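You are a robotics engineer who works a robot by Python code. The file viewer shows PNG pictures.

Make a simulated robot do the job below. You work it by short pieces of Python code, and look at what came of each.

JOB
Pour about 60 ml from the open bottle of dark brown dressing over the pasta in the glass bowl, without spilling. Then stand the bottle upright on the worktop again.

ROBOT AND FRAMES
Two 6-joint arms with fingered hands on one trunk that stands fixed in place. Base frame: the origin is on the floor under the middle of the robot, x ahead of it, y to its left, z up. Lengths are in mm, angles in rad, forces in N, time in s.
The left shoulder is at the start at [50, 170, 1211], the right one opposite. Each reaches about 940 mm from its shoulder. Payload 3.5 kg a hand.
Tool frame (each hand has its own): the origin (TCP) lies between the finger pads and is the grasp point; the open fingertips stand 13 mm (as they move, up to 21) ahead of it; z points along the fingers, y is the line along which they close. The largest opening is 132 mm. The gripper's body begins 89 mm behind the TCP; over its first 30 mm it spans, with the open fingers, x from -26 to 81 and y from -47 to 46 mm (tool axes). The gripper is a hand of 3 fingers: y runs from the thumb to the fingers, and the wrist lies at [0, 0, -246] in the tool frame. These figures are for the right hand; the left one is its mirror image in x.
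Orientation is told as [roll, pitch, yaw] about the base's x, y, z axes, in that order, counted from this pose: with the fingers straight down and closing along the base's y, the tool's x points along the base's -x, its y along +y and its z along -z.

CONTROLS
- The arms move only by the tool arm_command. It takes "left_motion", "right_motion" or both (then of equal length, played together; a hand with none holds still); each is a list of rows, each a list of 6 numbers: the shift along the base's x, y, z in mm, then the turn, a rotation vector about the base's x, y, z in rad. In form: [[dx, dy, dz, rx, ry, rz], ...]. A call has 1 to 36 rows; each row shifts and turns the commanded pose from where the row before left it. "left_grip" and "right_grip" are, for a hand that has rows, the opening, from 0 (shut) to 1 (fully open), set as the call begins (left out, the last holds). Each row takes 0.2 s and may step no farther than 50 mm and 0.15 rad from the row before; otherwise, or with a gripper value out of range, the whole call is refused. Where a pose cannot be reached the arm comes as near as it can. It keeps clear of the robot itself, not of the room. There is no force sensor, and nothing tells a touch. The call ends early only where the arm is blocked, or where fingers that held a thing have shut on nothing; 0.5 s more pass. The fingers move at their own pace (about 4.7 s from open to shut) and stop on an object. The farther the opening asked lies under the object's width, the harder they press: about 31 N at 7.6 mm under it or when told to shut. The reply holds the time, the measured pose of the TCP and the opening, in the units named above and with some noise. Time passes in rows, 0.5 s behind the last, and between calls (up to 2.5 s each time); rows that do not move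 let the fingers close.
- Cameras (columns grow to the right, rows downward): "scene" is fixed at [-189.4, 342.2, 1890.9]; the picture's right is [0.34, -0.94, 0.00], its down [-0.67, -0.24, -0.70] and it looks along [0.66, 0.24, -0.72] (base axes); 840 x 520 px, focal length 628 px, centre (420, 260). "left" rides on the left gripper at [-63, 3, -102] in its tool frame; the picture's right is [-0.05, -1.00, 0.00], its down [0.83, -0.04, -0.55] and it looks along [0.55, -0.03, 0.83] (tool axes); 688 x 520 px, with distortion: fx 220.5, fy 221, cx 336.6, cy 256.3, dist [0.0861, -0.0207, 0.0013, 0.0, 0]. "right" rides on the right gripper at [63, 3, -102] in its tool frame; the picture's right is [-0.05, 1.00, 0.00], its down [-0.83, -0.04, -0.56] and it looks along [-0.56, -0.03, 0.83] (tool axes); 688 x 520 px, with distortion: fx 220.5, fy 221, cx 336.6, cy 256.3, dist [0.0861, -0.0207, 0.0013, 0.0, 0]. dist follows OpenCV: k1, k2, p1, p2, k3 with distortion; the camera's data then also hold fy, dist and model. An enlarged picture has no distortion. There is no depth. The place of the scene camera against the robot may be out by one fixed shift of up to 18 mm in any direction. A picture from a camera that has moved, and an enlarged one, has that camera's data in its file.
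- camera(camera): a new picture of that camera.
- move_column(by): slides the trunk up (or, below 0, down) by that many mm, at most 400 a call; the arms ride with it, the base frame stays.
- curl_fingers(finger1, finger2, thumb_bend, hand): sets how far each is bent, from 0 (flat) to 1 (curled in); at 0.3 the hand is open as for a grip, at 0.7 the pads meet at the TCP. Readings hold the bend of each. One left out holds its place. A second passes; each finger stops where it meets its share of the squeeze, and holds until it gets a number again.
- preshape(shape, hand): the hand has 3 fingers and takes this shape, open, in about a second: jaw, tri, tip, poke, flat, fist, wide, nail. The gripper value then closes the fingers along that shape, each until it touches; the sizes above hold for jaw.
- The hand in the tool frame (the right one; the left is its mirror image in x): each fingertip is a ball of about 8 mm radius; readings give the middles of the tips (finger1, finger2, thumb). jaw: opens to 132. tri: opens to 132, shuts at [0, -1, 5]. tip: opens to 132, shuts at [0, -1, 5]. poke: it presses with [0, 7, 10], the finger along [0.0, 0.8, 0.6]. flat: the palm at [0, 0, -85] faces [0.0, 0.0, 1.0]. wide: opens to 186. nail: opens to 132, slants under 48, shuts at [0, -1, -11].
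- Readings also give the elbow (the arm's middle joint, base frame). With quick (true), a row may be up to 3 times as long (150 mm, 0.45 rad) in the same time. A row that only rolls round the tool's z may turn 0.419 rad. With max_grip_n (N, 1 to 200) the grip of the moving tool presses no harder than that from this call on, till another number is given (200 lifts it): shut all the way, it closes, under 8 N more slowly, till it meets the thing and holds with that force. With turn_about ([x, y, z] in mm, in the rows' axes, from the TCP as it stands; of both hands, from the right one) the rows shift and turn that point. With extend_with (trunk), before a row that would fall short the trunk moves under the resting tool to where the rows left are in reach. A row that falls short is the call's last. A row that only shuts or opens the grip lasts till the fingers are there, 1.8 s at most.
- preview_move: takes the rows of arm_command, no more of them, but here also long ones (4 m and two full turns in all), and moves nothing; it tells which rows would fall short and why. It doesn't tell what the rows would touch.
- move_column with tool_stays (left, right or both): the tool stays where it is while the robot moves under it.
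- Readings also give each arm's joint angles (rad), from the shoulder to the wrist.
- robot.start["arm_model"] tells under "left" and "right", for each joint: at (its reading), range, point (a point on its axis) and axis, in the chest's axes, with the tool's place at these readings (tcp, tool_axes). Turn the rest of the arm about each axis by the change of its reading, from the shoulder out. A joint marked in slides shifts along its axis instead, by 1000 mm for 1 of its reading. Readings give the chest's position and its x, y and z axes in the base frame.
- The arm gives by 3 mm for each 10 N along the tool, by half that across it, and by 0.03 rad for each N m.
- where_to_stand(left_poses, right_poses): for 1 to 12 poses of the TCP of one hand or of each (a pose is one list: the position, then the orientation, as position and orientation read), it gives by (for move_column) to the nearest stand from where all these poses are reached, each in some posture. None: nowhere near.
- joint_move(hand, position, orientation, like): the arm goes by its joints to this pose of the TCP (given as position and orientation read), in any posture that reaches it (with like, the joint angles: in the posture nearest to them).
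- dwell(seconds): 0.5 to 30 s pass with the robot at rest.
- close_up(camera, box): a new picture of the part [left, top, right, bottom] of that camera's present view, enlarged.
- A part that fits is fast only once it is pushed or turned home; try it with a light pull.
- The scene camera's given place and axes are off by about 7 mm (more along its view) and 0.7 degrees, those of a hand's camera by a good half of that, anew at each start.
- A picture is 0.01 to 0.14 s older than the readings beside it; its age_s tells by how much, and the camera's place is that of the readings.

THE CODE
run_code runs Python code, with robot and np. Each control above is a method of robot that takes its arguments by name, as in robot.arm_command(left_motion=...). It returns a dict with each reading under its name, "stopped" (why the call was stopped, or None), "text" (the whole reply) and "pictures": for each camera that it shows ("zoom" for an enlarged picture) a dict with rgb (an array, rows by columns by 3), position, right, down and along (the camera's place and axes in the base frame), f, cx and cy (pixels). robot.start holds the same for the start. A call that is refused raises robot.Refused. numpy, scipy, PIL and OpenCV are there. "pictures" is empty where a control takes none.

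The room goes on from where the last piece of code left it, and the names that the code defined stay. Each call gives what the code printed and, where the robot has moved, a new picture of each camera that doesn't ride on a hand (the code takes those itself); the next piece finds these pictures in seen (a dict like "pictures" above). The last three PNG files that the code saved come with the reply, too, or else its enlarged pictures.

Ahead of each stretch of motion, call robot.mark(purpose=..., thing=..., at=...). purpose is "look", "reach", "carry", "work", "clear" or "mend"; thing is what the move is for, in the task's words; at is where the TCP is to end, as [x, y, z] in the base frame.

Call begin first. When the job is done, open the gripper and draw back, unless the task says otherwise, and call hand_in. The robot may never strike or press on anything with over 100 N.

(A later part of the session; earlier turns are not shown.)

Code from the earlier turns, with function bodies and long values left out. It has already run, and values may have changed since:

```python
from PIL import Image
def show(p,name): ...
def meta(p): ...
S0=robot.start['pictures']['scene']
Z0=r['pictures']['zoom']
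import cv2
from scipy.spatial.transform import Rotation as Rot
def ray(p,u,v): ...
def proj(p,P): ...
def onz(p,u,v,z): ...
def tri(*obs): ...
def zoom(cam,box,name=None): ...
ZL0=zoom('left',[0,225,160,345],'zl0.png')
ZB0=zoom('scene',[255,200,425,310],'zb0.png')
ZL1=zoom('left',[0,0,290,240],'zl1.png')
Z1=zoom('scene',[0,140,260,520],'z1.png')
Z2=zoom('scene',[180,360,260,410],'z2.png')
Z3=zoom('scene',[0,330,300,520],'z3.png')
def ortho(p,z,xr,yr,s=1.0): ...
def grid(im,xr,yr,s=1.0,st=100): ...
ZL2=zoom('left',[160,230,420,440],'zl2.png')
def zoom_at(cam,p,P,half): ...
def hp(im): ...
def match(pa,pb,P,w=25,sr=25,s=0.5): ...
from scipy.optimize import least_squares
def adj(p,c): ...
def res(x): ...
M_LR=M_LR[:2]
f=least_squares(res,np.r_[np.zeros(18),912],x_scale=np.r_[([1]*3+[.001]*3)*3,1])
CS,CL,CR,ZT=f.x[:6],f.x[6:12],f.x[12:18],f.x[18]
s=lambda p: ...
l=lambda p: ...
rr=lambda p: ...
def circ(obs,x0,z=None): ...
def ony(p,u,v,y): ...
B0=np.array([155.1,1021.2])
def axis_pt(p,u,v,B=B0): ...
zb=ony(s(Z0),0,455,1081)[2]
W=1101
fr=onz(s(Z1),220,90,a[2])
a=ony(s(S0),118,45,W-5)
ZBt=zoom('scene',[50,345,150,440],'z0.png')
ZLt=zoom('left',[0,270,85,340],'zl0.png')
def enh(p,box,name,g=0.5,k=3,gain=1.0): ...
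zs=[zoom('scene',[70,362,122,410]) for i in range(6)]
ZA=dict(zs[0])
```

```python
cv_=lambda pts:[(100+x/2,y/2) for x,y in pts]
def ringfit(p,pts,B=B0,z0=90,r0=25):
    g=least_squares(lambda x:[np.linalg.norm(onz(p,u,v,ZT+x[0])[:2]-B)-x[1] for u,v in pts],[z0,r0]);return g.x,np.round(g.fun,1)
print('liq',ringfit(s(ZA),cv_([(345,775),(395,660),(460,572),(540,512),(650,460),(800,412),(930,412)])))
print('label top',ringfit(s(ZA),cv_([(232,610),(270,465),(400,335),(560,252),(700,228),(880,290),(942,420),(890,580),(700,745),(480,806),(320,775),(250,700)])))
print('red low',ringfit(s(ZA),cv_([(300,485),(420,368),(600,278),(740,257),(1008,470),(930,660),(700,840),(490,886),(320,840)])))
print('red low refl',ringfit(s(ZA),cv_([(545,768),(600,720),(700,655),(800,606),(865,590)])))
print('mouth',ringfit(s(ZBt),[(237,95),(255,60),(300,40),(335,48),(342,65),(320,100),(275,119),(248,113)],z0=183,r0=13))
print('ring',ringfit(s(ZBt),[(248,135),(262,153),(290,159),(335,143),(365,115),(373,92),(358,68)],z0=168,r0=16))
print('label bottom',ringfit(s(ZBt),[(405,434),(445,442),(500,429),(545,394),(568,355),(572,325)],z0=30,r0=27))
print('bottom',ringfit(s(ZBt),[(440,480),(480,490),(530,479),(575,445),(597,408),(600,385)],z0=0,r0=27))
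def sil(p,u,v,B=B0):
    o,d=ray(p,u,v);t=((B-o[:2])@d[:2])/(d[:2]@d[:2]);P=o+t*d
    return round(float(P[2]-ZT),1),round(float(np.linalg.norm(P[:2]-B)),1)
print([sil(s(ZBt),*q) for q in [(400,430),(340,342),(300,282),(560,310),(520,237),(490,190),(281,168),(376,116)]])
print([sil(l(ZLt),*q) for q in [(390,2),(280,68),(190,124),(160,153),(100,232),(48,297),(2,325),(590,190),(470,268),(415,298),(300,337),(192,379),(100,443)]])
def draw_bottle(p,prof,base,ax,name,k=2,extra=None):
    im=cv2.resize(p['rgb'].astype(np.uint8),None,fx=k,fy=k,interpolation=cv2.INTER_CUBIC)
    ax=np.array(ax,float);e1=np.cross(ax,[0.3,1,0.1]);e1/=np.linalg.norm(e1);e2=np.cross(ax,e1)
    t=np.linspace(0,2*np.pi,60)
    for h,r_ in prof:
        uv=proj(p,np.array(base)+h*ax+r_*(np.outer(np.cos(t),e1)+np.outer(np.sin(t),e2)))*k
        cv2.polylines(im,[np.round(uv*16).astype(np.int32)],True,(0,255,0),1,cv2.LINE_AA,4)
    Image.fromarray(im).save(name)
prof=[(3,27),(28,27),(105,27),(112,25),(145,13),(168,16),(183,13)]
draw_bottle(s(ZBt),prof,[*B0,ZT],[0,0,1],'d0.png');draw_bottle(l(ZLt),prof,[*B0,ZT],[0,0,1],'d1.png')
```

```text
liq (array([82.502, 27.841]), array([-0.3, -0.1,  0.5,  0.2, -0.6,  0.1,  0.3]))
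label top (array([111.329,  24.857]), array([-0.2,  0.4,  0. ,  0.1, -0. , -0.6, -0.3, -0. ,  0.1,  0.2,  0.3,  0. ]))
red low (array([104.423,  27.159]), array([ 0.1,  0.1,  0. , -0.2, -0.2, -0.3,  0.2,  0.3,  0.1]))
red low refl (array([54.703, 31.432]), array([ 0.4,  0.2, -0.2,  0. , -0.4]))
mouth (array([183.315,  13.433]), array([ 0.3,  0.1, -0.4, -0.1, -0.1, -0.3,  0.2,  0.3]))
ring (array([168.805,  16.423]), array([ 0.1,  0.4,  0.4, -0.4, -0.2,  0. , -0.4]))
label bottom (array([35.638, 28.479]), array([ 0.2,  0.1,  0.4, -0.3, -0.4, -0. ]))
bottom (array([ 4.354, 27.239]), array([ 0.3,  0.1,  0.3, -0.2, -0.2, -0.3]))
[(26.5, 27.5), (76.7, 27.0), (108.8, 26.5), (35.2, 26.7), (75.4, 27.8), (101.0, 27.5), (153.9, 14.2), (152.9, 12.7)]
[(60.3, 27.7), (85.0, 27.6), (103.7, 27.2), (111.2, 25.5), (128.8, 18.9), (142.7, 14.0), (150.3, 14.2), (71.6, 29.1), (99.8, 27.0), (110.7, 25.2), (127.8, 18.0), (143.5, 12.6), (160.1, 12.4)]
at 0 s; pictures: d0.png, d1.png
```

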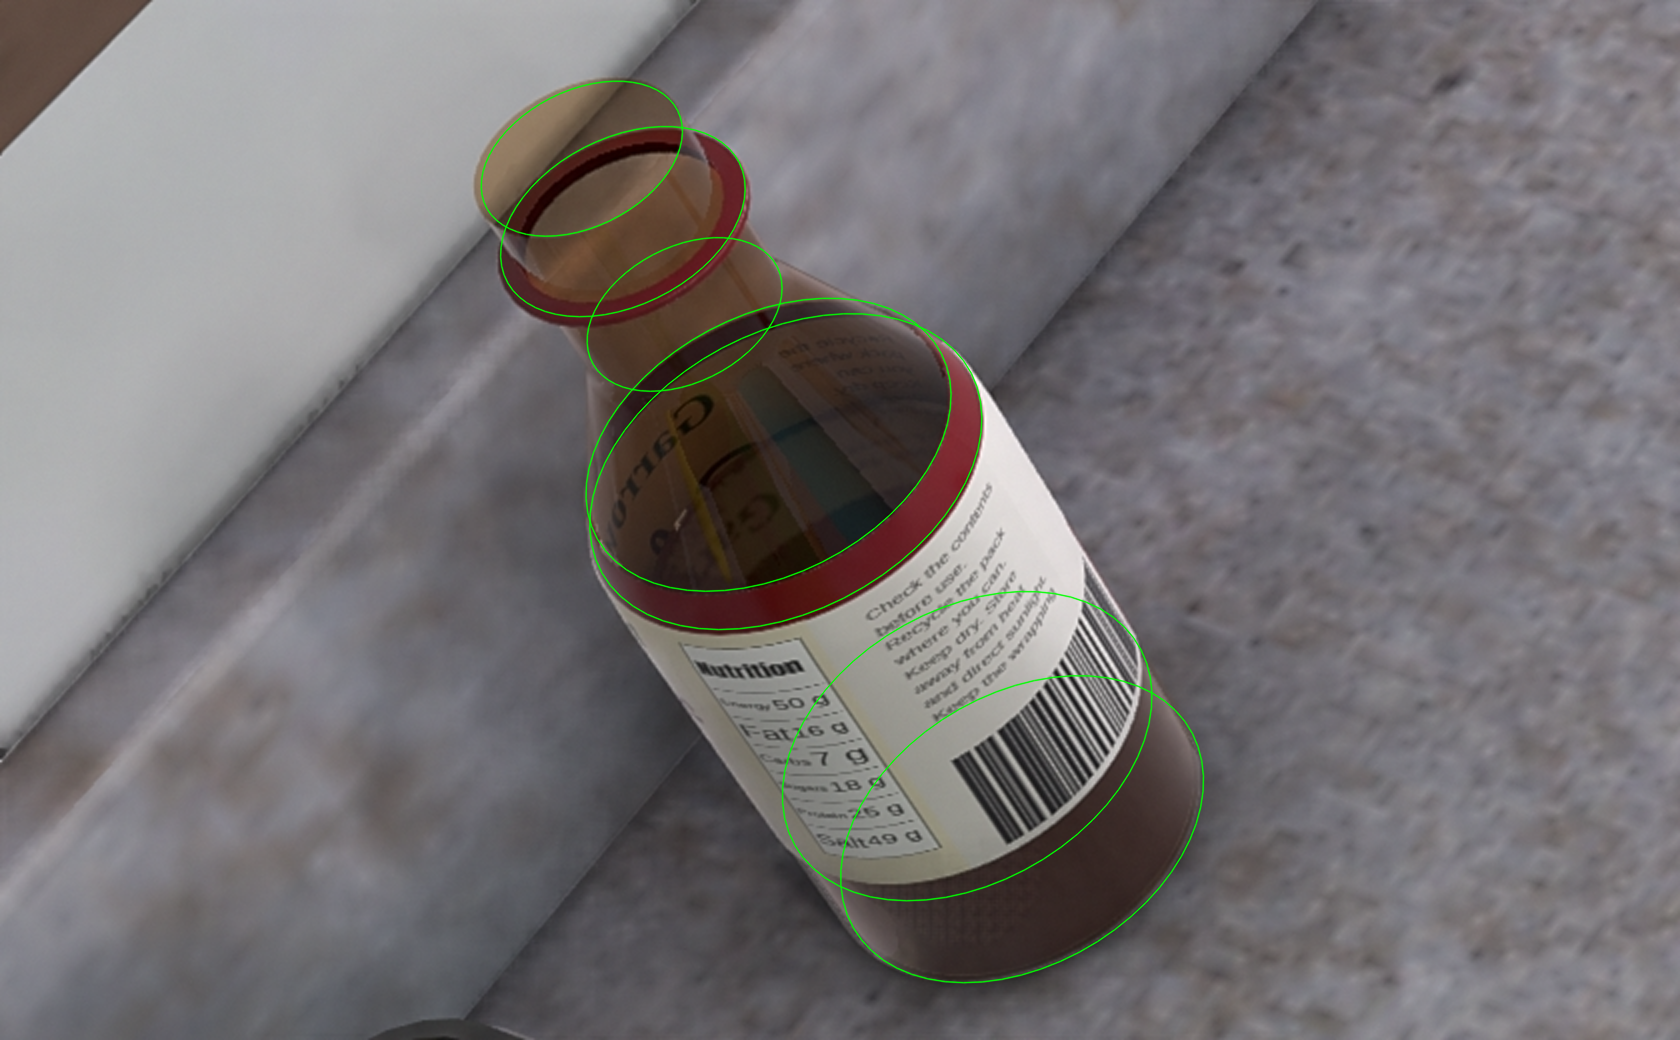

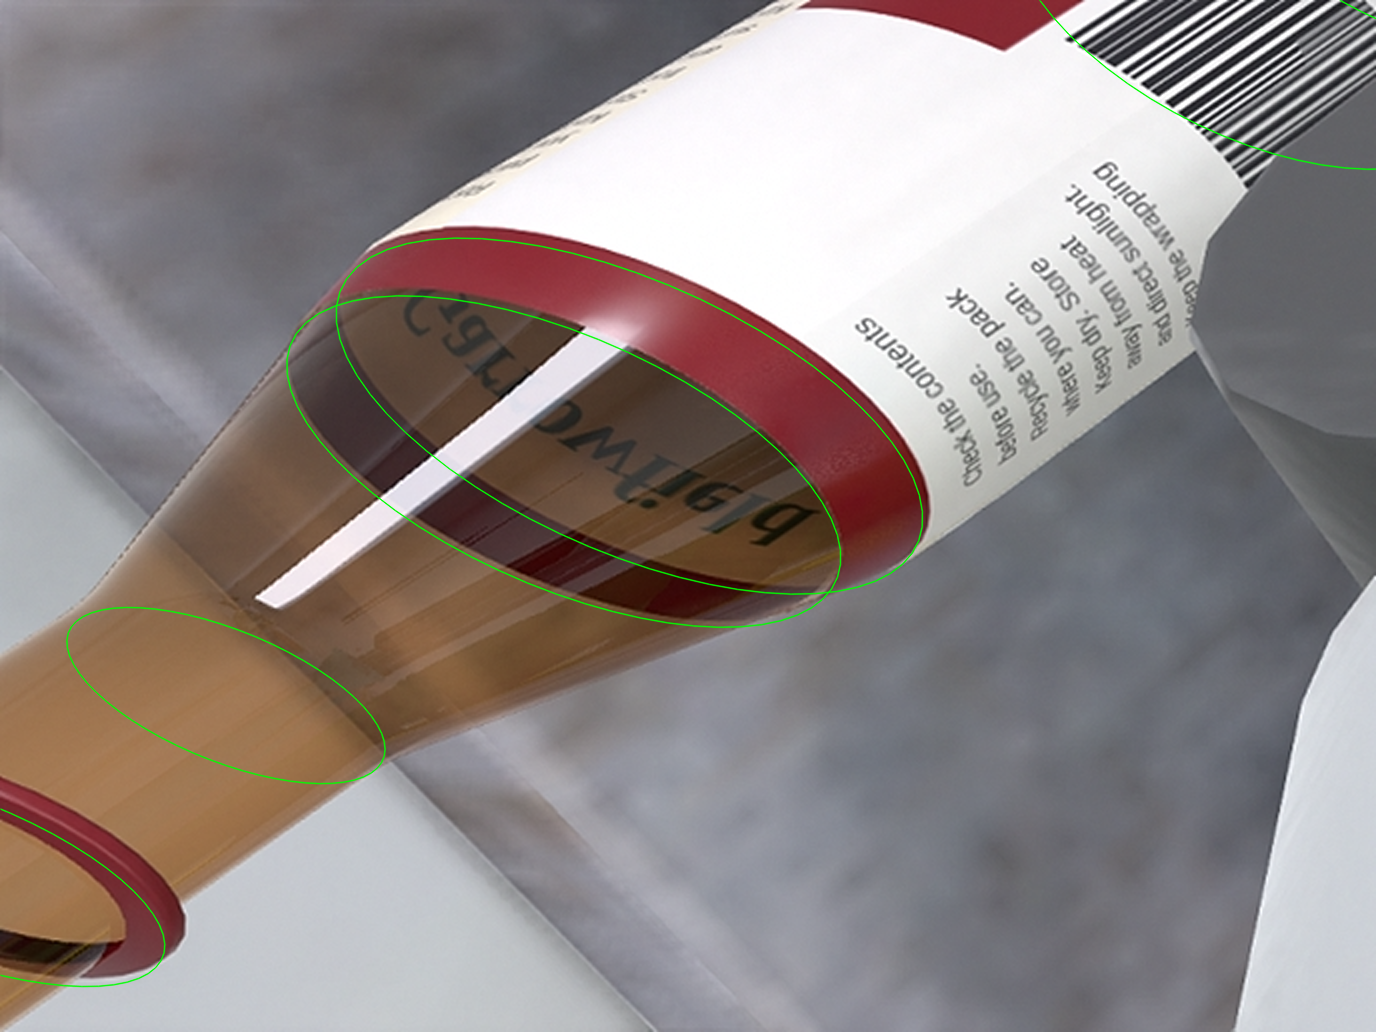

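```python
def r_in(h,w=1.2): return np.interp(h,[0,4,104,143.5,183.3],[25,27.3,27.3,13.4,13.4])-w
def vol(theta,c,w=1.2,h0=2.0):
    # liquid where h*cos(theta)+u*sin(theta)<=c ; u = across, upward
    h=np.linspace(h0,183.3,900);r=r_in(h,w)
    u=np.clip((c-h*np.cos(theta))/max(np.sin(theta),1e-6),-r,r)
    A=r*r*(np.pi/2+np.arcsin(u/r))+u*np.sqrt(r*r-u*u)
    return A.mean()*(183.3-h0)/1000
def cap(theta,head=0,w=1.2): return vol(theta,183.3*np.cos(theta)-(13.4-w)*np.sin(theta)+head,w)
print('V0',vol(0,83),'full',vol(0,183))
for t in range(72,92,2): print(t,[round(cap(np.radians(t),hd),1) for hd in (0,1,2,4)])
# pasta height
ZP=zoom('left',[20,0,170,80])
for P in [(520,790),(525,770),(520,820)]:
    best=[]
    for z in range(950,1015,4):
        a=hp(ortho(s(ZB0),z,(P[0]-12,P[0]+8),(P[1]-15,P[1]+15),0.5));b=hp(ortho(l(ZL1),z,(P[0]-12,P[0]+8),(P[1]-15,P[1]+15),0.5))
        best.append((round(float(np.corrcoef(a.ravel(),b.ravel())[0,1]),2),z))
    print(P,sorted(best)[-3:])
print(tri((s(ZB0),318,408),(l(ZL1),213,62)))
print('pasta outline',ringfit(s(ZB0),[(143,265),(205,175),(265,115),(380,75),(440,68),(545,95),(625,165)],B=np.array([591.5,803.5]),z0=70,r0=100))
AM=robot.start['arm_model']['left']
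def fk(q,chest=(-1.5,0.9,1209.8)):
    T=np.eye(4)
    for i in range(7):
        a=np.array(AM['axis'][i]);p=np.array(AM['point'][i]);d=q[i]-AM['at'][i];M=np.eye(4)
        if AM['slides'][i]: M[:3,3]=a*d*1000
        else: R=Rot.from_rotvec(a*d).as_matrix();M[:3,:3]=R;M[:3,3]=p-R@p
        T=T@M
    return T[:3,:3]@np.array(AM['tcp'])+T[:3,3]+np.array(chest),T[:3,:3]@np.array(AM['tool_axes']).T
def ik(P,R,q0):
    idx=[0,1,3,4,5,6]
    def r(x):
        q=np.zeros(7);q[idx]=x;p,Rr=fk(q)
        return np.r_[(p-P)/200,Rot.from_matrix(Rr@R.T).as_rotvec()]
    g=least_squares(r,np.array(q0)[idx]);q=np.zeros(7);q[idx]=g.x;return q
RD=np.diag([-1.,1,-1])
def R_of(o): return Rot.from_euler('xyz',o).as_matrix()@RD
def o_of(R): return Rot.from_matrix(R@RD).as_euler('xyz')
def Rg(az,pit):
    az,pit=np.radians([az,pit]);z=np.array([np.cos(az)*np.cos(pit),np.sin(az)*np.cos(pit),-np.sin(pit)])
    y=np.array([-np.sin(az),np.cos(az),0]);return np.stack([np.cross(y,z),y,z],1)
for az in (90,100,105,110):
    R=Rg(az,25);P=np.r_[B0,ZT+75]+R[:,2]*6
    print(az,P,P-246*R[:,2],ik(P,R,[1.3,1.4,0,.25,-.8,-.5,0]))
show(ZB0,'zb0.png')
```

```text
V0 173.1011344781665 full 283.9584947981889
72 [np.float64(251.4), np.float64(254.9), np.float64(258.2), np.float64(264.5)]
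74 [np.float64(241.7), np.float64(245.8), np.float64(249.8), np.float64(257.4)]
76 [np.float64(228.6), np.float64(233.6), np.float64(238.5), np.float64(247.6)]
78 [np.float64(210.7), np.float64(216.8), np.float64(222.7), np.float64(234.0)]
80 [np.float64(187.1), np.float64(194.0), np.float64(200.9), np.float64(214.4)]
82 [np.float64(160.7), np.float64(167.9), np.float64(175.2), np.float64(189.8)]
84 [np.float64(133.1), np.float64(140.4), np.float64(147.9), np.float64(162.9)]
86 [np.float64(105.4), np.float64(112.6), np.float64(119.9), np.float64(135.0)]
88 [np.float64(78.5), np.float64(85.3), np.float64(92.4), np.float64(107.0)]
90 [np.float64(53.3), np.float64(59.5), np.float64(66.0), np.float64(79.9)]
(520, 790) [(0.22, 994), (0.3, 986), (0.33, 990)]
(525, 770) [(0.25, 1002), (0.3, 990), (0.37, 986)]
(520, 820) [(0.27, 1014), (0.29, 994), (0.35, 990)]
(array([498.409, 798.441, 993.005]), [0.9, 0.9])
pasta outline (array([ 85.656, 104.342]), array([ 4.5, -7.5, -2. ,  0.9,  4.1,  1.5, -1.5]))
90 [ 155.1   1026.638  987.301] [ 155.1    803.686 1091.265] [ 1.404  1.387  0.     0.233 -0.537 -0.298  2.16 ]
100 [ 154.156 1026.555  987.301] [ 192.871  806.991 1091.265] [ 1.348  1.389  0.     0.244 -0.923 -0.456  2.617]
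105 [ 153.693 1026.453  987.301] [ 211.397  811.098 1091.265] [ 1.322  1.392  0.     0.252 -1.014 -0.549  2.744]
110 [ 153.24  1026.31   987.301] [ 229.494  816.804 1091.265] [ 1.297  1.394  0.     0.262 -1.072 -0.645  2.838]
at 0 s; pictures: zb0.png
```

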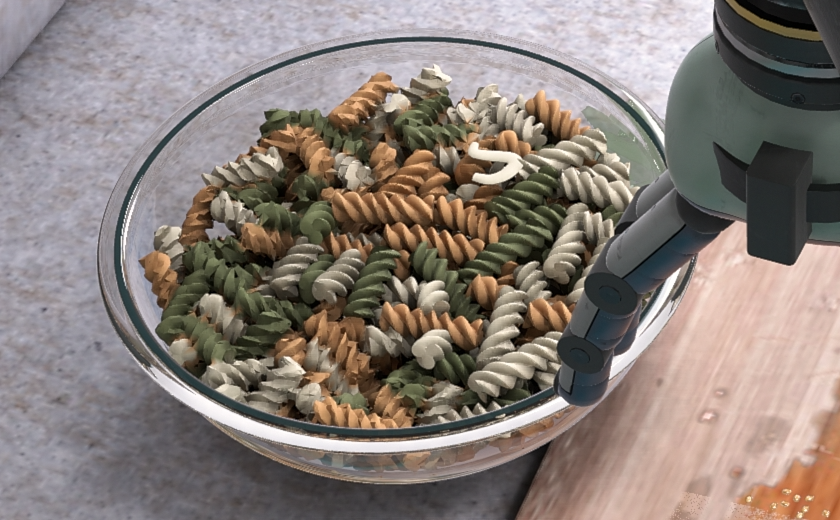

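```python
BC=np.array([591.5,803.5]);RIM=1007
AL=np.radians(25);HG=75;DEEP=6
b_t=np.array([-np.cos(AL),0,-np.sin(AL)]);n_t=np.array([np.sin(AL),0,-np.cos(AL)])
base_t=np.array([0,0,-DEEP])-HG*b_t
def seg(a,b,r,n=8): return [(np.array(a)*(1-t)+np.array(b)*t,r) for t in np.linspace(0,1,n)]
HAND=[]
for x,sg in((12,1),(-12,1),(0,-1)):
    HAND+=seg([x,sg*35,12],[x,sg*40,-20],10)+seg([x,sg*40,-20],[x,sg*55,-50],12)+seg([x,sg*55,-50],[x,sg*35,-95],13)
HAND+=seg([0,0,-125],[0,0,-135],47,2)+seg([0,0,-150],[0,0,-246],36)+seg([-40,0,-115],[-66,0,-106],20,3)
def pourR(beta,theta,phi,side=1,b_t=b_t,n_t=n_t):
    beta,theta,phi=np.radians([beta,theta,phi]);d=np.array([np.cos(beta),np.sin(beta),0]);Z=np.array([0,0,1.])
    b=d*np.sin(theta)+Z*np.cos(theta);up=-d*np.cos(theta)+Z*np.sin(theta);rt=np.cross(d,Z)*side
    n=rt*np.cos(phi)+up*np.sin(phi)
    R=np.stack([b,n,np.cross(b,n)],1)@np.stack([b_t,n_t,np.cross(b_t,n_t)],0)
    return R,b,up
def pourP(lip,beta,theta,phi,side=1):
    R,b,up=pourR(beta,theta,phi,side);base=np.array(lip)+13*up-183.3*b
    return base-R@base_t,R,base,b
SH=np.array([48.5,170,1211]);CAMS=s(S0)['position']
def evalp(lip,beta,theta,phi,side):
    P,R,base,b=pourP(lip,beta,theta,phi,side);Wp=P-246*R[:,2]
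    sp=[(P+R@c,r) for c,r in HAND]+seg(Wp,SH,45,25)
    bo=[(base+h*b,float(r_in(h,0))) for h in range(20,150,8)]
    C=np.array([c for c,r in sp+bo]);r=np.array([r for c,r in sp+bo])
    dr=np.maximum(np.linalg.norm(C[:,:2]-BC,axis=1)-127,0);cl=(np.hypot(dr,C[:,2]-RIM)-r).min()
    vis=[]
    for dz in (0,-25,-45):
        T=np.array(lip)+[0,0,dz];d=CAMS-T;d/=np.linalg.norm(d)
        vis.append((np.linalg.norm(np.cross(C-T,d),axis=1)-r).min())
    return np.linalg.norm(Wp-SH),cl,np.array(vis),P,R
for side,betas in((1,range(-90,31,15)),(-1,range(130,181,15))):
  for beta in betas:
    for phi in (0,15,30,45):
        d=np.array([np.cos(np.radians(beta)),np.sin(np.radians(beta))])
        lip=np.r_[BC-20*d+[-10,-10],1055]
        D,cl,vis,P,R=evalp(lip,beta,84,phi,side)
        q=ik(P,R,[.9,1.5,0,.25,-.8*side,-.5,1.5])
        print(side,beta,phi,round(D),round(cl),vis.round(),q.round(2))
```

```text
1 -90 0 738 -13 [23. 20. 20.] [ 1.12  1.37  0.    0.32 -1.4   0.7   1.41]
1 -90 15 738 -4 [21. 20. 24.] [ 1.11  1.45  0.    0.32 -1.87  0.69  1.71]
1 -90 30 748 1 [18. 23. 31.] [ 1.09  1.52  0.    0.33 -2.29  0.77  1.97]
1 -90 45 768 3 [ 8. -1. -6.] [ 1.05  1.58  0.    0.35  0.51 -0.91 -1.01]
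1 -75 0 688 -13 [19.  8.  5.] [ 1.08  1.36  0.    0.27 -1.19  0.42  1.24]
1 -75 15 688 -4 [11.  6.  9.] [ 1.08  1.44  0.    0.27 -1.99  0.42  1.89]
1 -75 30 702 1 [ 6. 10. 12.] [ 1.06  1.52  0.    0.28  0.59 -0.58 -0.83]
1 -75 45 729 3 [ -6. -16. -20.] [ 1.03  1.58  0.    0.31  0.27 -0.8  -0.66]
1 -60 0 649 -13 [ 15.  -1. -10.] [ 1.02  1.35  0.    0.23 -0.34  0.19  0.43]
1 -60 15 648 -4 [ 3. -9. -5.] [ 1.02  1.43  0.    0.23  0.46 -0.16 -0.49]
1 -60 30 664 1 [ -7. -10. -17.] [ 1.01  1.52  0.    0.24  0.09 -0.47 -0.24]
1 -60 45 696 4 [-29. -38. -39.] [ 1.    1.58  0.    0.28 -0.03 -0.76 -0.24]
1 -45 0 624 -13 [ 15.  -2. -12.] [ 0.94  1.34  0.    0.2  -2.14 -0.34  2.27]
1 -45 15 622 -4 [  2. -13. -17.] [ 0.94  1.43  0.    0.2  -1.05 -0.29  1.09]
1 -45 30 639 3 [-13. -16. -27.] [ 0.95  1.52  0.    0.22 -0.49 -0.53  0.44]
1 -45 45 673 5 [-26. -19. -13.] [ 0.95  1.58  0.    0.25 -0.34 -0.82  0.2 ]
1 -30 0 618 -13 [19.  7.  2.] [ 0.84  1.34  0.    0.2  -1.81 -0.66  1.99]
1 -30 15 614 -4 [  8.  -5. -18.] [ 0.85  1.43  0.    0.19 -1.28 -0.62  1.41]
1 -30 30 629 5 [-13. -29. -40.] [ 0.87  1.51  0.    0.21 -0.84 -0.75  0.89]
1 -30 45 661 8 [-34. -28. -19.] [ 0.89  1.59  0.    0.24 -0.58 -0.97  0.56]
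1 -15 0 632 -13 [15.  3. -7.] [ 0.75  1.34  0.    0.21 -1.67 -1.    1.91]
1 -15 15 625 -3 [ 7. -8. -8.] [ 0.77  1.43  0.    0.2  -1.32 -0.95  1.53]
1 -15 30 636 7 [ -9. -22. -28.] [ 0.79  1.52  0.    0.22 -0.99 -1.02  1.16]
1 -15 45 663 10 [-36. -39. -28.] [ 0.82  1.59  0.    0.24 -0.73 -1.17  0.86]
1 0 0 664 -13 [10. -5. -8.] [ 0.68  1.35  0.    0.24 -1.58 -1.32  1.88]
1 0 15 654 -3 [  2. -12.  -9.] [ 0.69  1.44  0.    0.23 -1.32 -1.28  1.61]
1 0 30 659 9 [-10. -10.  -2.] [ 0.72  1.52  0.    0.24 -1.05 -1.3   1.34]
1 0 45 678 12 [-15. -15.  -9.] [ 0.76  1.58  0.    0.26 -0.8  -1.39  1.1 ]
1 15 0 708 -13 [ 7. -4. -9.] [ 0.62  1.37  0.    0.29 -1.51 -1.63  1.87]
1 15 15 696 -2 [  0.  -9. -12.] [ 0.64  1.44  0.    0.28 -1.29 -1.58  1.69]
1 15 30 695 11 [-8. -9. -4.] [ 0.67  1.52  0.    0.27 -1.05 -1.58  1.5 ]
1 15 45 704 13 [-7. -4. -3.] [ 0.72  1.58  0.    0.28 -0.82 -1.62  1.31]
1 30 0 761 -13 [  5. -12. -17.] [ 0.6   1.38  0.    0.34 -1.45 -1.91  1.88]
1 30 15 747 -3 [  5. -12. -17.] [ 0.61  1.45  0.    0.33 -1.24 -1.86  1.77]
1 30 30 740 12 [ -3. -12. -17.] [ 0.64  1.52  0.    0.32 -1.02 -1.83  1.65]
1 30 45 739 14 [ -9. -12. -17.] [ 0.69  1.58  0.    0.32 -0.79 -1.83  1.52]
-1 130 0 618 -12 [17.  4. -0.] [ 0.88  1.34  0.    0.2   1.82 -0.64  1.14]
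-1 130 15 614 -4 [8. 1. 4.] [ 0.87  1.43  0.    0.19  1.28 -0.59  1.75]
-1 130 30 629 -1 [ 1.  5. 11.] [ 0.85  1.51  0.    0.21  0.82 -0.73  2.28]
-1 130 45 662 0 [ 4. 17. 24.] [ 0.84  1.59  0.    0.24  0.57 -0.96  2.6 ]
-1 145 0 625 -12 [24. 16. 14.] [ 0.78  1.34  0.    0.2   2.18 -0.32  0.83]
-1 145 15 623 -4 [17. 15. 19.] [ 0.78  1.43  0.    0.2   1.01 -0.27  2.1 ]
-1 145 30 640 -1 [14. 19. 27.] [ 0.77  1.52  0.    0.22  0.46 -0.52  2.74]
-1 145 45 674 0 [15. 26. 37.] [ 0.78  1.58  0.    0.25  0.32 -0.82  2.98]
-1 160 0 651 -12 [22. 27. 28.] [0.7  1.35 0.   0.23 0.46 0.2  2.6 ]
-1 160 15 650 -4 [22. 28. 33.] [ 0.7   1.44  0.    0.23 -0.57 -0.17  3.75]
-1 160 30 667 -1 [22. 31. 39.] [ 0.71  1.52  0.    0.25 -0.13 -0.47  3.43]
-1 160 45 698 0 [22. 36. 47.] [ 0.73  1.58  0.    0.28  0.01 -0.76  3.41]
-1 175 0 691 -12 [21. 36. 40.] [0.64 1.36 0.   0.27 1.22 0.44 1.88]
-1 175 15 691 -4 [21. 37. 45.] [0.64 1.44 0.   0.27 1.97 0.44 1.27]
-1 175 30 705 -1 [21. 37. 50.] [ 0.66  1.52  0.    0.28 -0.62 -0.59  4.  ]
-1 175 45 732 0 [21. 37. 50.] [ 0.69  1.58  0.    0.31 -0.29 -0.81  3.83]
at 0 s; pictures: none, as the robot has not moved
```

```python
HG=80;DEEP=0
b_t=np.array([np.cos(AL),0,-np.sin(AL)]);n_t=np.array([-np.sin(AL),0,-np.cos(AL)]);base_t=-HG*b_t
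def pourR(beta,theta,phi,side=1):
    beta,theta,phi=np.radians([beta,theta,phi]);d=np.array([np.cos(beta),np.sin(beta),0]);Z=np.array([0,0,1.])
    b=d*np.sin(theta)+Z*np.cos(theta);up=-d*np.cos(theta)+Z*np.sin(theta);rt=np.cross(d,Z)*side
    n=rt*np.cos(phi)+up*np.sin(phi)
    return np.stack([b,n,np.cross(b,n)],1)@np.stack([b_t,n_t,np.cross(b_t,n_t)],0),b,up
for beta in (-45,-35,-25,-15):
    for phi in (10,20,30):
        d=np.array([np.cos(np.radians(beta)),np.sin(np.radians(beta))])
        D,cl,vis,P,R=evalp(np.r_[BC-30*d,1062],beta,85,phi,1)
        print(beta,phi,round(D),round(cl),vis.round(),ik(P,R,[.9,1.5,0,.25,-.8,-.5,-1.8]).round(2))
RG=Rg(100,25)@np.diag([-1.,-1,1]);PG=np.r_[B0,ZT+HG]
def bez(pts,t):
    pts=[np.array(p,float) for p in pts]
    while len(pts)>1: pts=[a*(1-t)+b*t for a,b in zip(pts[:-1],pts[1:])]
    return pts[0]
def slerp(A,B,t): return Rot.from_rotvec(Rot.from_matrix(B@A.T).as_rotvec()*t).as_matrix()@A
def ss(t): t=np.clip(t,0,1);return t*t*(3-2*t)
def rows_of(poses,cur):
    out=[];P,R=cur
    for p,r in poses:
        out.append([float(x) for x in np.r_[p-P,Rot.from_matrix(r@R.T).as_rotvec()]]);P,R=p,r
    return out
def boxd(C,lo,hi): return np.linalg.norm(np.maximum(np.maximum(np.array(lo)-C,C-np.array(hi)),0),axis=1)
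def cyld(C,c,r,z): return np.hypot(np.maximum(np.linalg.norm(C[:,:2]-c,axis=1)-r,0),np.maximum(C[:,2]-z,0))
def clear(P,R,opn=0,held=False):
    sp=[(P+R@(c+[0,np.sign(c[1])*opn*np.clip((c[2]+95)/60,0,1),0]),r) for c,r in HAND]+seg(P-246*R[:,2],SH,42,25)
    if held: sp+=[(P+R@(base_t+h*b_t+float(r_in(h,0))*(np.cos(a)*n_t+np.sin(a)*np.cross(b_t,n_t))),0) for h in (0,30,60,104,125,145,183) for a in np.arange(8)*np.pi/4]
    C=np.array([c for c,r in sp]);r=np.array([r for c,r in sp])
    o=dict(top=C[:,2]-ZT,teal=cyld(C,[109,601],153,1037),glass=cyld(C,BC,127,1008),bin=boxd(C,[-200,810,900],[52,965,1130]),shelf=boxd(C,[-300,928,1270],[333,1101,1290]),wall=1081-C[:,1],cab=boxd(C,[510,765,1422],[2000,1101,2200]))
    if not held:o['bottle']=np.minimum(cyld(C,B0,27.5,ZT+125),cyld(C,B0,17,ZT+184))
    return {k:int((v-r).min()) for k,v in o.items()}
CUR=(np.array(robot.start['left_position']),R_of(robot.start['left_orientation']))
PRE=PG-75*RG[:,2]
N=20;path=[(bez([CUR[0],[320,680,1195],PRE-130*RG[:,2]+[25,0,15],PRE],ss(t)),slerp(CUR[1],RG,ss(t*1.05))) for t in np.arange(1,N+1)/N]
q=np.array(AM['at'])
for P,R in path:
    q=ik(P,R,q);print(P.round(),q.round(2),clear(P,R,25))
rows=rows_of(path,CUR);print(np.linalg.norm(np.array(rows)[:,:3],axis=1).max(),np.linalg.norm(np.array(rows)[:,3:],axis=1).max())
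print(robot.preview_move(left_motion=rows+[list(75*RG[:,2])+[0,0,0]])['text'])
```

```text
-45 10 628 2 [20.  5. -6.] [ 0.94  1.41  0.    0.21 -1.4  -0.27 -1.69]
-45 20 633 11 [  5.  -8. -17.] [ 0.95  1.48  0.    0.21 -0.77 -0.37 -2.38]
-45 30 648 11 [ -9. -20. -31.] [ 0.95  1.53  0.    0.23 -0.5  -0.55 -2.71]
-35 10 620 2 [ 16.  -0. -13.] [ 0.88  1.41  0.    0.2  -1.45 -0.5  -1.59]
-35 20 625 11 [  0. -16. -28.] [ 0.89  1.47  0.    0.2  -1.04 -0.55 -2.05]
-35 30 639 11 [-17. -32. -40.] [ 0.89  1.53  0.    0.22 -0.75 -0.68 -2.39]
-25 10 622 2 [ 18.   2. -10.] [ 0.82  1.41  0.    0.2  -1.45 -0.73 -1.55]
-25 20 626 11 [  1. -14. -26.] [ 0.83  1.47  0.    0.21 -1.16 -0.76 -1.88]
-25 30 638 11 [-17. -32. -41.] [ 0.84  1.53  0.    0.22 -0.91 -0.85 -2.17]
-15 10 633 2 [ 12.  -2. -10.] [ 0.76  1.42  0.    0.21 -1.44 -0.96 -1.51]
-15 20 635 11 [  3. -10. -11.] [ 0.77  1.48  0.    0.21 -1.21 -0.98 -1.77]
-15 30 645 11 [ -9. -18. -21.] [ 0.79  1.53  0.    0.22 -0.99 -1.04 -2.01]
[ 389.  549. 1201.] [ 0.83  2.01  0.    0.14 -0.01 -2.01  0.72] {'top': 254, 'teal': 181, 'glass': 222, 'bin': 377, 'shelf': 296, 'wall': 445, 'cab': 206, 'bottle': 450}
[ 385.  557. 1201.] [ 0.84  2.    0.    0.14 -0.04 -2.    0.68] {'top': 254, 'teal': 180, 'glass': 220, 'bin': 370, 'shelf': 288, 'wall': 438, 'cab': 202, 'bottle': 441}
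[ 378.  570. 1199.] [ 0.84  2.    0.    0.15 -0.09 -1.99  0.61] {'top': 254, 'teal': 179, 'glass': 217, 'bin': 359, 'shelf': 276, 'wall': 426, 'cab': 197, 'bottle': 427}
[ 368.  588. 1197.] [ 0.85  1.98  0.    0.15 -0.15 -1.97  0.52] {'top': 254, 'teal': 167, 'glass': 212, 'bin': 345, 'shelf': 260, 'wall': 410, 'cab': 190, 'bottle': 408}
[ 355.  610. 1192.] [ 0.87  1.97  0.    0.15 -0.22 -1.94  0.41] {'top': 248, 'teal': 149, 'glass': 207, 'bin': 328, 'shelf': 241, 'wall': 391, 'cab': 183, 'bottle': 385}
[ 341.  635. 1186.] [ 0.88  1.95  0.    0.15 -0.3  -1.89  0.29] {'top': 240, 'teal': 131, 'glass': 201, 'bin': 309, 'shelf': 220, 'wall': 369, 'cab': 177, 'bottle': 358}
[ 324.  663. 1177.] [ 0.91  1.92  0.    0.15 -0.37 -1.82  0.17] {'top': 230, 'teal': 113, 'glass': 195, 'bin': 289, 'shelf': 198, 'wall': 346, 'cab': 173, 'bottle': 329}
[ 307.  694. 1166.] [ 0.93  1.88  0.    0.15 -0.44 -1.72  0.06] {'top': 218, 'teal': 97, 'glass': 190, 'bin': 266, 'shelf': 176, 'wall': 317, 'cab': 172, 'bottle': 297}
[ 288.  725. 1153.] [ 0.96  1.84  0.    0.15 -0.51 -1.61 -0.05] {'top': 205, 'teal': 83, 'glass': 187, 'bin': 225, 'shelf': 157, 'wall': 288, 'cab': 177, 'bottle': 264}
[ 269.  757. 1138.] [ 1.    1.79  0.    0.14 -0.57 -1.48 -0.16] {'top': 190, 'teal': 69, 'glass': 186, 'bin': 185, 'shelf': 142, 'wall': 259, 'cab': 189, 'bottle': 231}
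[ 251.  788. 1122.] [ 1.04  1.74  0.    0.14 -0.62 -1.34 -0.24] {'top': 176, 'teal': 60, 'glass': 188, 'bin': 149, 'shelf': 133, 'wall': 231, 'cab': 208, 'bottle': 199}
[ 234.  819. 1106.] [ 1.08  1.69  0.    0.13 -0.67 -1.2  -0.32] {'top': 162, 'teal': 62, 'glass': 189, 'bin': 120, 'shelf': 131, 'wall': 205, 'cab': 232, 'bottle': 169}
[ 218.  848. 1090.] [ 1.12  1.63  0.    0.13 -0.71 -1.05 -0.39] {'top': 148, 'teal': 64, 'glass': 188, 'bin': 100, 'shelf': 136, 'wall': 180, 'cab': 259, 'bottle': 142}
[ 204.  874. 1075.] [ 1.17  1.58  0.    0.14 -0.75 -0.91 -0.44] {'top': 135, 'teal': 54, 'glass': 191, 'bin': 83, 'shelf': 146, 'wall': 158, 'cab': 287, 'bottle': 116}
[ 192.  897. 1061.] [ 1.21  1.53  0.    0.14 -0.8  -0.79 -0.48] {'top': 124, 'teal': 47, 'glass': 196, 'bin': 68, 'shelf': 149, 'wall': 139, 'cab': 314, 'bottle': 92}
[ 183.  917. 1049.] [ 1.24  1.49  0.    0.15 -0.83 -0.68 -0.51] {'top': 107, 'teal': 49, 'glass': 203, 'bin': 56, 'shelf': 152, 'wall': 123, 'cab': 338, 'bottle': 73}
[ 176.  933. 1040.] [ 1.27  1.47  0.    0.16 -0.87 -0.6  -0.53] {'top': 93, 'teal': 54, 'glass': 211, 'bin': 47, 'shelf': 156, 'wall': 109, 'cab': 358, 'bottle': 59}
[ 171.  944. 1032.] [ 1.29  1.45  0.    0.16 -0.89 -0.55 -0.53] {'top': 83, 'teal': 53, 'glass': 217, 'bin': 41, 'shelf': 159, 'wall': 99, 'cab': 371, 'bottle': 49}
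[ 168.  952. 1028.] [ 1.3   1.44  0.    0.17 -0.9  -0.52 -0.54] {'top': 78, 'teal': 50, 'glass': 221, 'bin': 38, 'shelf': 161, 'wall': 93, 'cab': 378, 'bottle': 44}
[ 167.  954. 1027.] [ 1.3   1.43  0.    0.17 -0.9  -0.52 -0.54] {'top': 76, 'teal': 49, 'glass': 223, 'bin': 37, 'shelf': 161, 'wall': 90, 'cab': 380, 'bottle': 41}
39.84617057921835 0.13668342267352404
every row is in reach
left fingertips at the last pose, as now bent (base frame): [[227.0, 1032.0, 983.0], [225.0, 1042.0, 1004.0], [80.0, 1010.0, 994.0]]
at 0 s; pictures: scene
```

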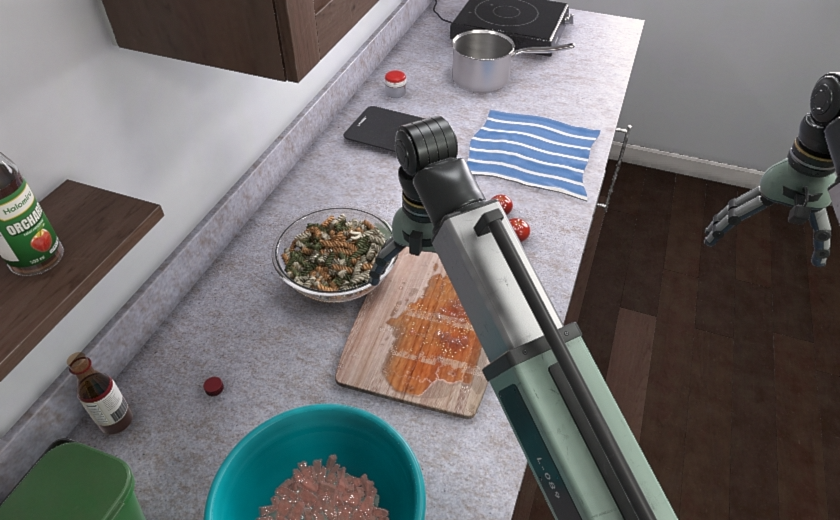

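```python
LOG=[]
def go(poses,**kw):
    global CUR
    r=robot.arm_command(left_motion=rows_of(poses,CUR),**kw);CUR=poses[-1];LOG.append(r)
    Rm=R_of(r['left_orientation'])
    print('t',r['time'],'stopped',r['stopped'],'pos',r['left_position'],'err',np.array(r['left_position'])-CUR[0],Rot.from_matrix(Rm@CUR[1].T).as_rotvec(),'open',r['left_opening'],'q',r['left_joint angles'],'chest',r['chest position'])
    return r
robot.mark(purpose='reach',thing='open bottle of dark brown dressing',at=[float(x) for x in PG])
r=go(path,left_grip=0.72);print(r['text'])
L1=robot.camera(camera='left')['pictures']['left'];show(L1,'l1.png')
prof=[(3,27.3),(34,27.3),(104,27.3),(111.3,24.9),(143.5,13.4),(168.8,16.4),(183.3,13.4)]
draw_bottle(l(L1),prof,[*B0,ZT],[0,0,1],'d1.png')
```

```text
t 5.2 stopped None pos [165.3, 952.9, 1026.9] err [-1.603 -1.36   0.367] [0.    0.001 0.   ] open 91.7 q [1.3, 1.436, 0.0, 0.168, -0.902, -0.522, -0.541] chest [-1.7, 1.2, 1209.8]
time: 5.2
left_position: [165.3, 952.9, 1026.9]
left_orientation: [-0.001, 1.135, -1.397]
left_opening: 91.7
left_shape: jaw
left_bend: [0.41, 0.41, 0.42]
left_fingertips: [[-12.3, 54.9, 5.0], [12.3, 54.7, 4.4], [0.3, -56.8, 4.2]]
left_joint angles: [1.3, 1.436, 0.0, 0.168, -0.902, -0.522, -0.541]
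left_elbow: [177.7, 636.2, 1144.7]
right_position: [610.8, 90.8, 1237.6]
right_orientation: [0.0, -0.002, -0.001]
right_opening: 131.9
right_shape: jaw
right_bend: [0.3, 0.3, 0.3]
right_fingertips: [[12.1, 74.8, 4.9], [-12.7, 74.5, 4.5], [0.2, -75.5, 3.9]]
right_joint angles: [-0.433, 1.99, 0.0, 0.257, 0.0, -1.988, -1.136]
right_elbow: [526.5, 49.2, 1447.7]
left joints allow a turn about the tool's z of: [2.443, -3.491]
trunk travel left (down, up): [-696.0, 14.0]
chest position: [-1.7, 1.2, 1209.8]
chest axes: [[1.0, 0.0, 0.0002], [0.0, 1.0, -0.001], [-0.0002, 0.001, 1.0]]
at 5 s; pictures: scene, l1.png, d1.png
```

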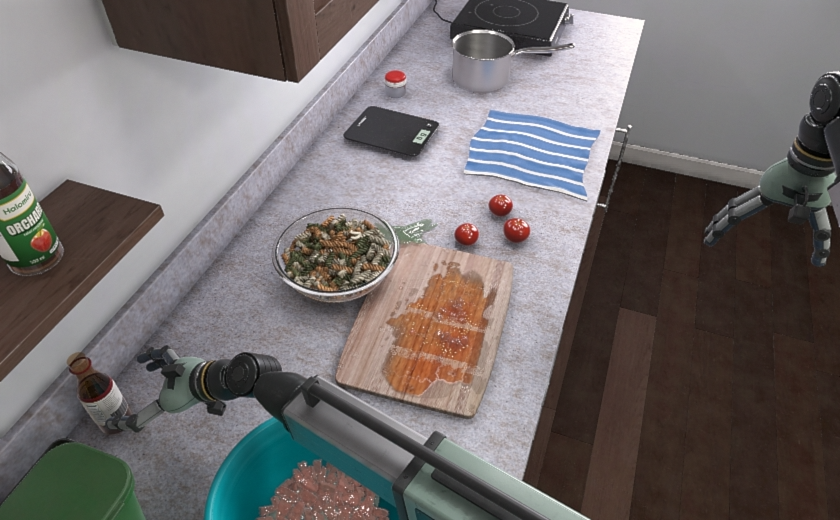

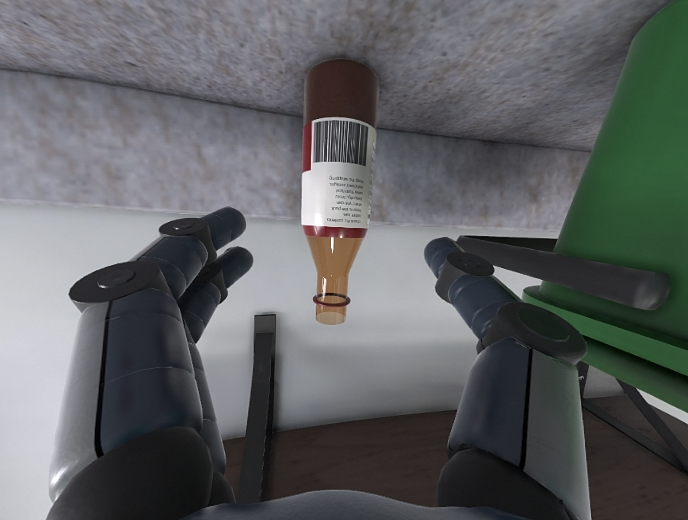

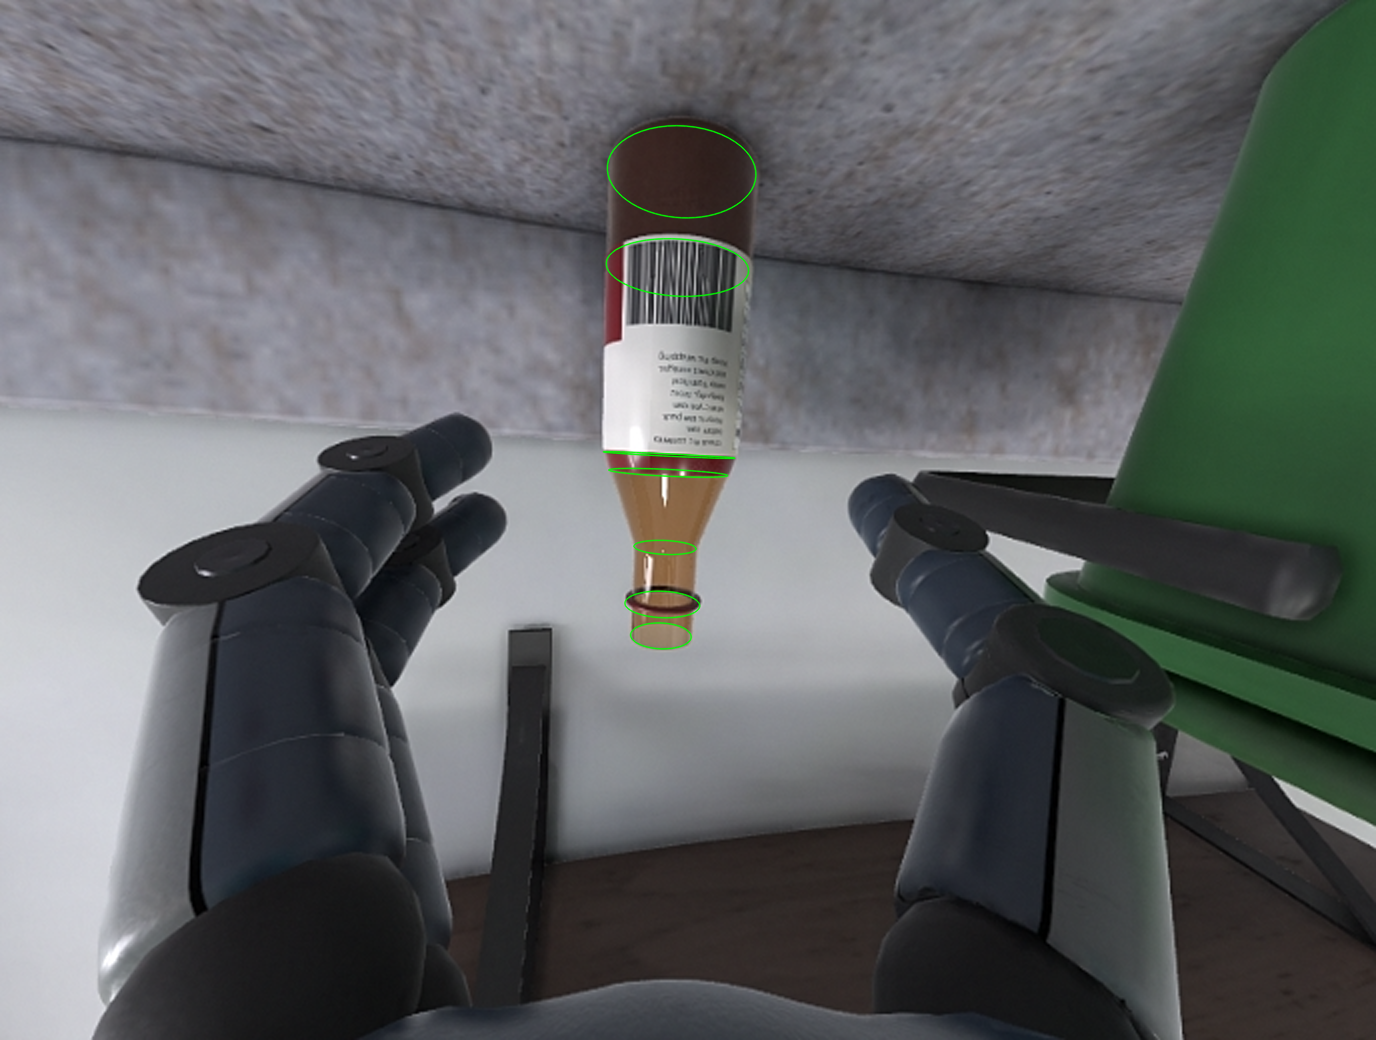

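```python
S1=seen['scene']
ZB1=zoom('scene',[255,200,425,310])
A1=zoom('left',[275,45,405,145],'a1.png');A2=zoom('left',[255,215,410,335],'a2.png')
print('bracket',ony(l(L1),265,314,1098),ony(l(L1),264,334,1098),[ (lambda o,d:o+d*(ony(l(L1),265,314,1098)[0]-o[0])/d[0])(*ray(l(L1),*q)) for q in [(256,420),(250,495)]])
enh(A1,(100,20,600,500),'a1.png',g=0.8,k=2,gain=2);
```

```text
bracket [ 218.758 1098.    1124.987] [ 219.524 1098.    1149.511] [array([ 218.758, 1043.437, 1206.861]), array([ 218.758, 1018.734, 1252.421])]
at 5 s; pictures: a2.png, a1.png
```

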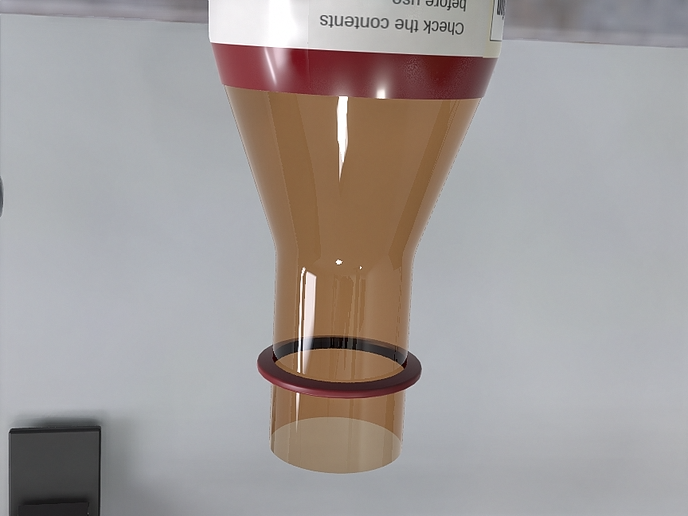

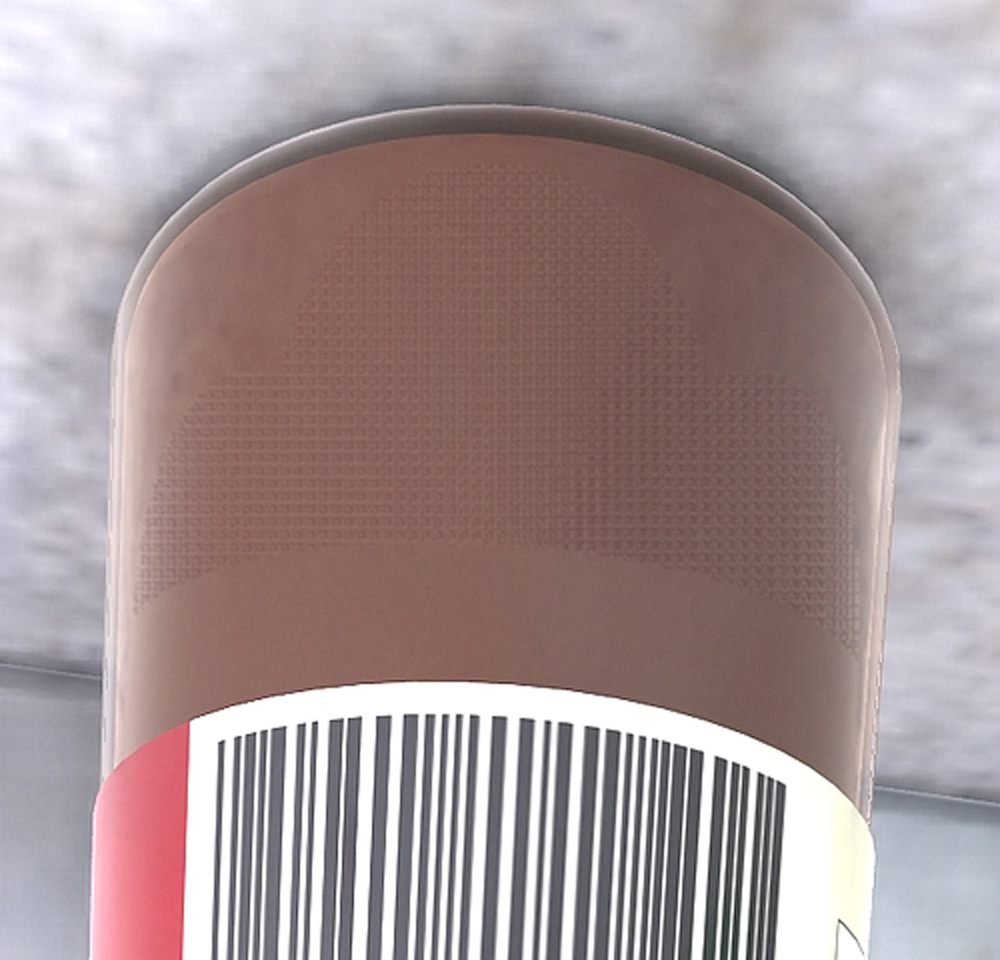

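```python
e1=lambda pts:[(100+x/2,20+y/2) for x,y in pts]
TT=np.linspace(0,2*np.pi,721)
def ringres(p,pts,B,z,r_):
    uv=proj(p,np.c_[B[0]+r_*np.cos(TT),B[1]+r_*np.sin(TT),np.full(TT.size,z)]);o=[]
    sc=((np.r_[B,z]-p['position'])@p['along'])/p['f']
    for q in pts:
        d=np.array(q)-uv[:-1];i=np.argmin((d*d).sum(1));t=uv[i+1]-uv[i];o.append((t[0]*d[i,1]-t[1]*d[i,0])/np.linalg.norm(t)*sc)
    return o
def silr(p,pts,B):
    o=[]
    for q in pts:
        c,d=ray(p,*q);t=((B-c[:2])@d[:2])/(d[:2]@d[:2]);P=c+t*d;o.append((P[2],np.linalg.norm(P[:2]-B)))
    return np.array(o)
def res2(x):
    o=list(res(x[:19]));cs,cl,z=x[:6],x[6:12],x[18];B=x[19:21];Rb,Rn,H,hl,rl,hr,hb=x[21:28];dl=x[28:34]
    S=lambda p:adj(p,cs);L=lambda p:adj(p,cl);LL=lambda p:adj(p,cl+dl);e=[]
    e+=ringres(S(ZBt),[(237,95),(255,60),(300,40),(335,48),(342,65),(320,100),(275,119),(248,113)],B,z+H,Rn)
    e+=ringres(LL(A2),[(272,441),(300,421),(337,417),(380,426),(400,447),(375,467),(335,473),(295,464)],B,z+H,Rn)
    e+=ringres(S(ZA),cv_([(232,610),(270,465),(400,335),(560,252),(700,228),(942,420),(890,580),(700,745),(480,806),(320,775),(250,700)]),B,z+hl,rl)
    e+=ringres(L(ZLt),[(200,143),(290,161),(370,207),(420,270),(370,311),(260,289),(170,224)],B,z+hl,rl)
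    e+=ringres(LL(A1),e1([(160,232),(290,138),(480,102),(690,139),(850,255)]),B,z,Rb)
    e+=list(silr(LL(A1),e1([(109,400),(103,700),(899,420),(876,760)]),B)[:,1]-Rb)
    e+=list(silr(LL(A2),[(274,280),(411,290),(272,410),(404,415)],B)[:,1]-Rn)
    return np.r_[o,np.array(e)/0.3,dl[:3]/0.4,dl[3:]/0.001]
x0=np.r_[CS,CL,CR,ZT,B0,27.3,13.4,183.3,111.3,24.9,104,34,np.zeros(6)]
g=least_squares(res2,x0,x_scale=np.r_[([1]*3+[.001]*3)*3,[1]*10,[1]*3+[.001]*3],diff_step=None)
print(g.x,g.cost);print(g.fun[-50:].round(1))
CS,CL,CR,ZT=g.x[:6],g.x[6:12],g.x[12:18],g.x[18];B0=g.x[19:21];dl=g.x[28:34]
LL=lambda p:adj(p,CL+dl)
print(silr(LL(A2),[(209,20),(210,42),(222,85),(248,168),(273,246),(274,280),(506,20),(499,57),(482,99),(447,178),(414,255),(411,290)],B0)-[ZT,0])
print(silr(LL(A1),e1([(123,400),(117,700),(885,420),(863,760)]),B0)-[ZT,0])
for nm,pts,r_ in (('liq bottom',[(290,170),(480,133),(690,170)],26.6),('label bottom',[(250,700),(430,681),(700,718)],27.8)):
    print(nm,least_squares(lambda h:ringres(LL(A1),e1(pts),B0,ZT+h[0],r_),[2. if nm[1]=='i' else 33.]).x)
print('liq',ringfit(s(ZA),cv_([(345,775),(395,660),(460,572),(540,512),(650,460),(800,412),(930,412)]),B=B0))
```

```text
[   -0.717     0.413     3.253    -0.       -0.002    -0.01      0.166     2.529     1.118     0.004    -0.003    -0.003     1.693     2.823
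     0.726     0.        0.001     0.      916.432   154.777  1020.948    27.787    13.454   182.881   111.015    24.883 -7550.626  1401.211
    -0.029    -0.04     -0.005     0.        0.       -0.   ] 21.54291971748445
[ 0.1  0.4 -0.7  0.1  0.1  1.   0.4 -0.2  0.   0.9  0.7 -0.6  0.4 -1.5  0.9 -0.1  0.2  0.1 -0.8  0.   0.2  0.1  0.5 -0.7  1.2  1.  -0.9 -0.1  0.7
  2.  -1.4 -2.1  0.2  1.4  0.9 -2.   0.7  0.2  0.5  0.7  1.7  0.3 -0.2  0.5 -0.1 -0.1 -0.   0.2  0.  -0.2]
[[ 98.309  28.077]
 [102.406  27.783]
 [110.438  25.306]
 [126.385  19.845]
 [141.894  14.423]
 [148.825  13.974]
 [ 95.53   28.517]
 [102.51   27.693]
 [110.662  25.026]
 [126.477  19.288]
 [142.392  13.728]
 [149.578  13.541]]
[[ 4.717 27.016]
 [24.216 26.866]
 [ 3.176 26.973]
 [25.45  27.083]]
liq bottom [0.702]
label bottom [31.88]
liq (array([82.284, 27.793]), array([-0.4, -0.2,  0.5,  0.1, -0.6,  0.1,  0.4]))
at 5 s; pictures: none, as the robot has not moved
```

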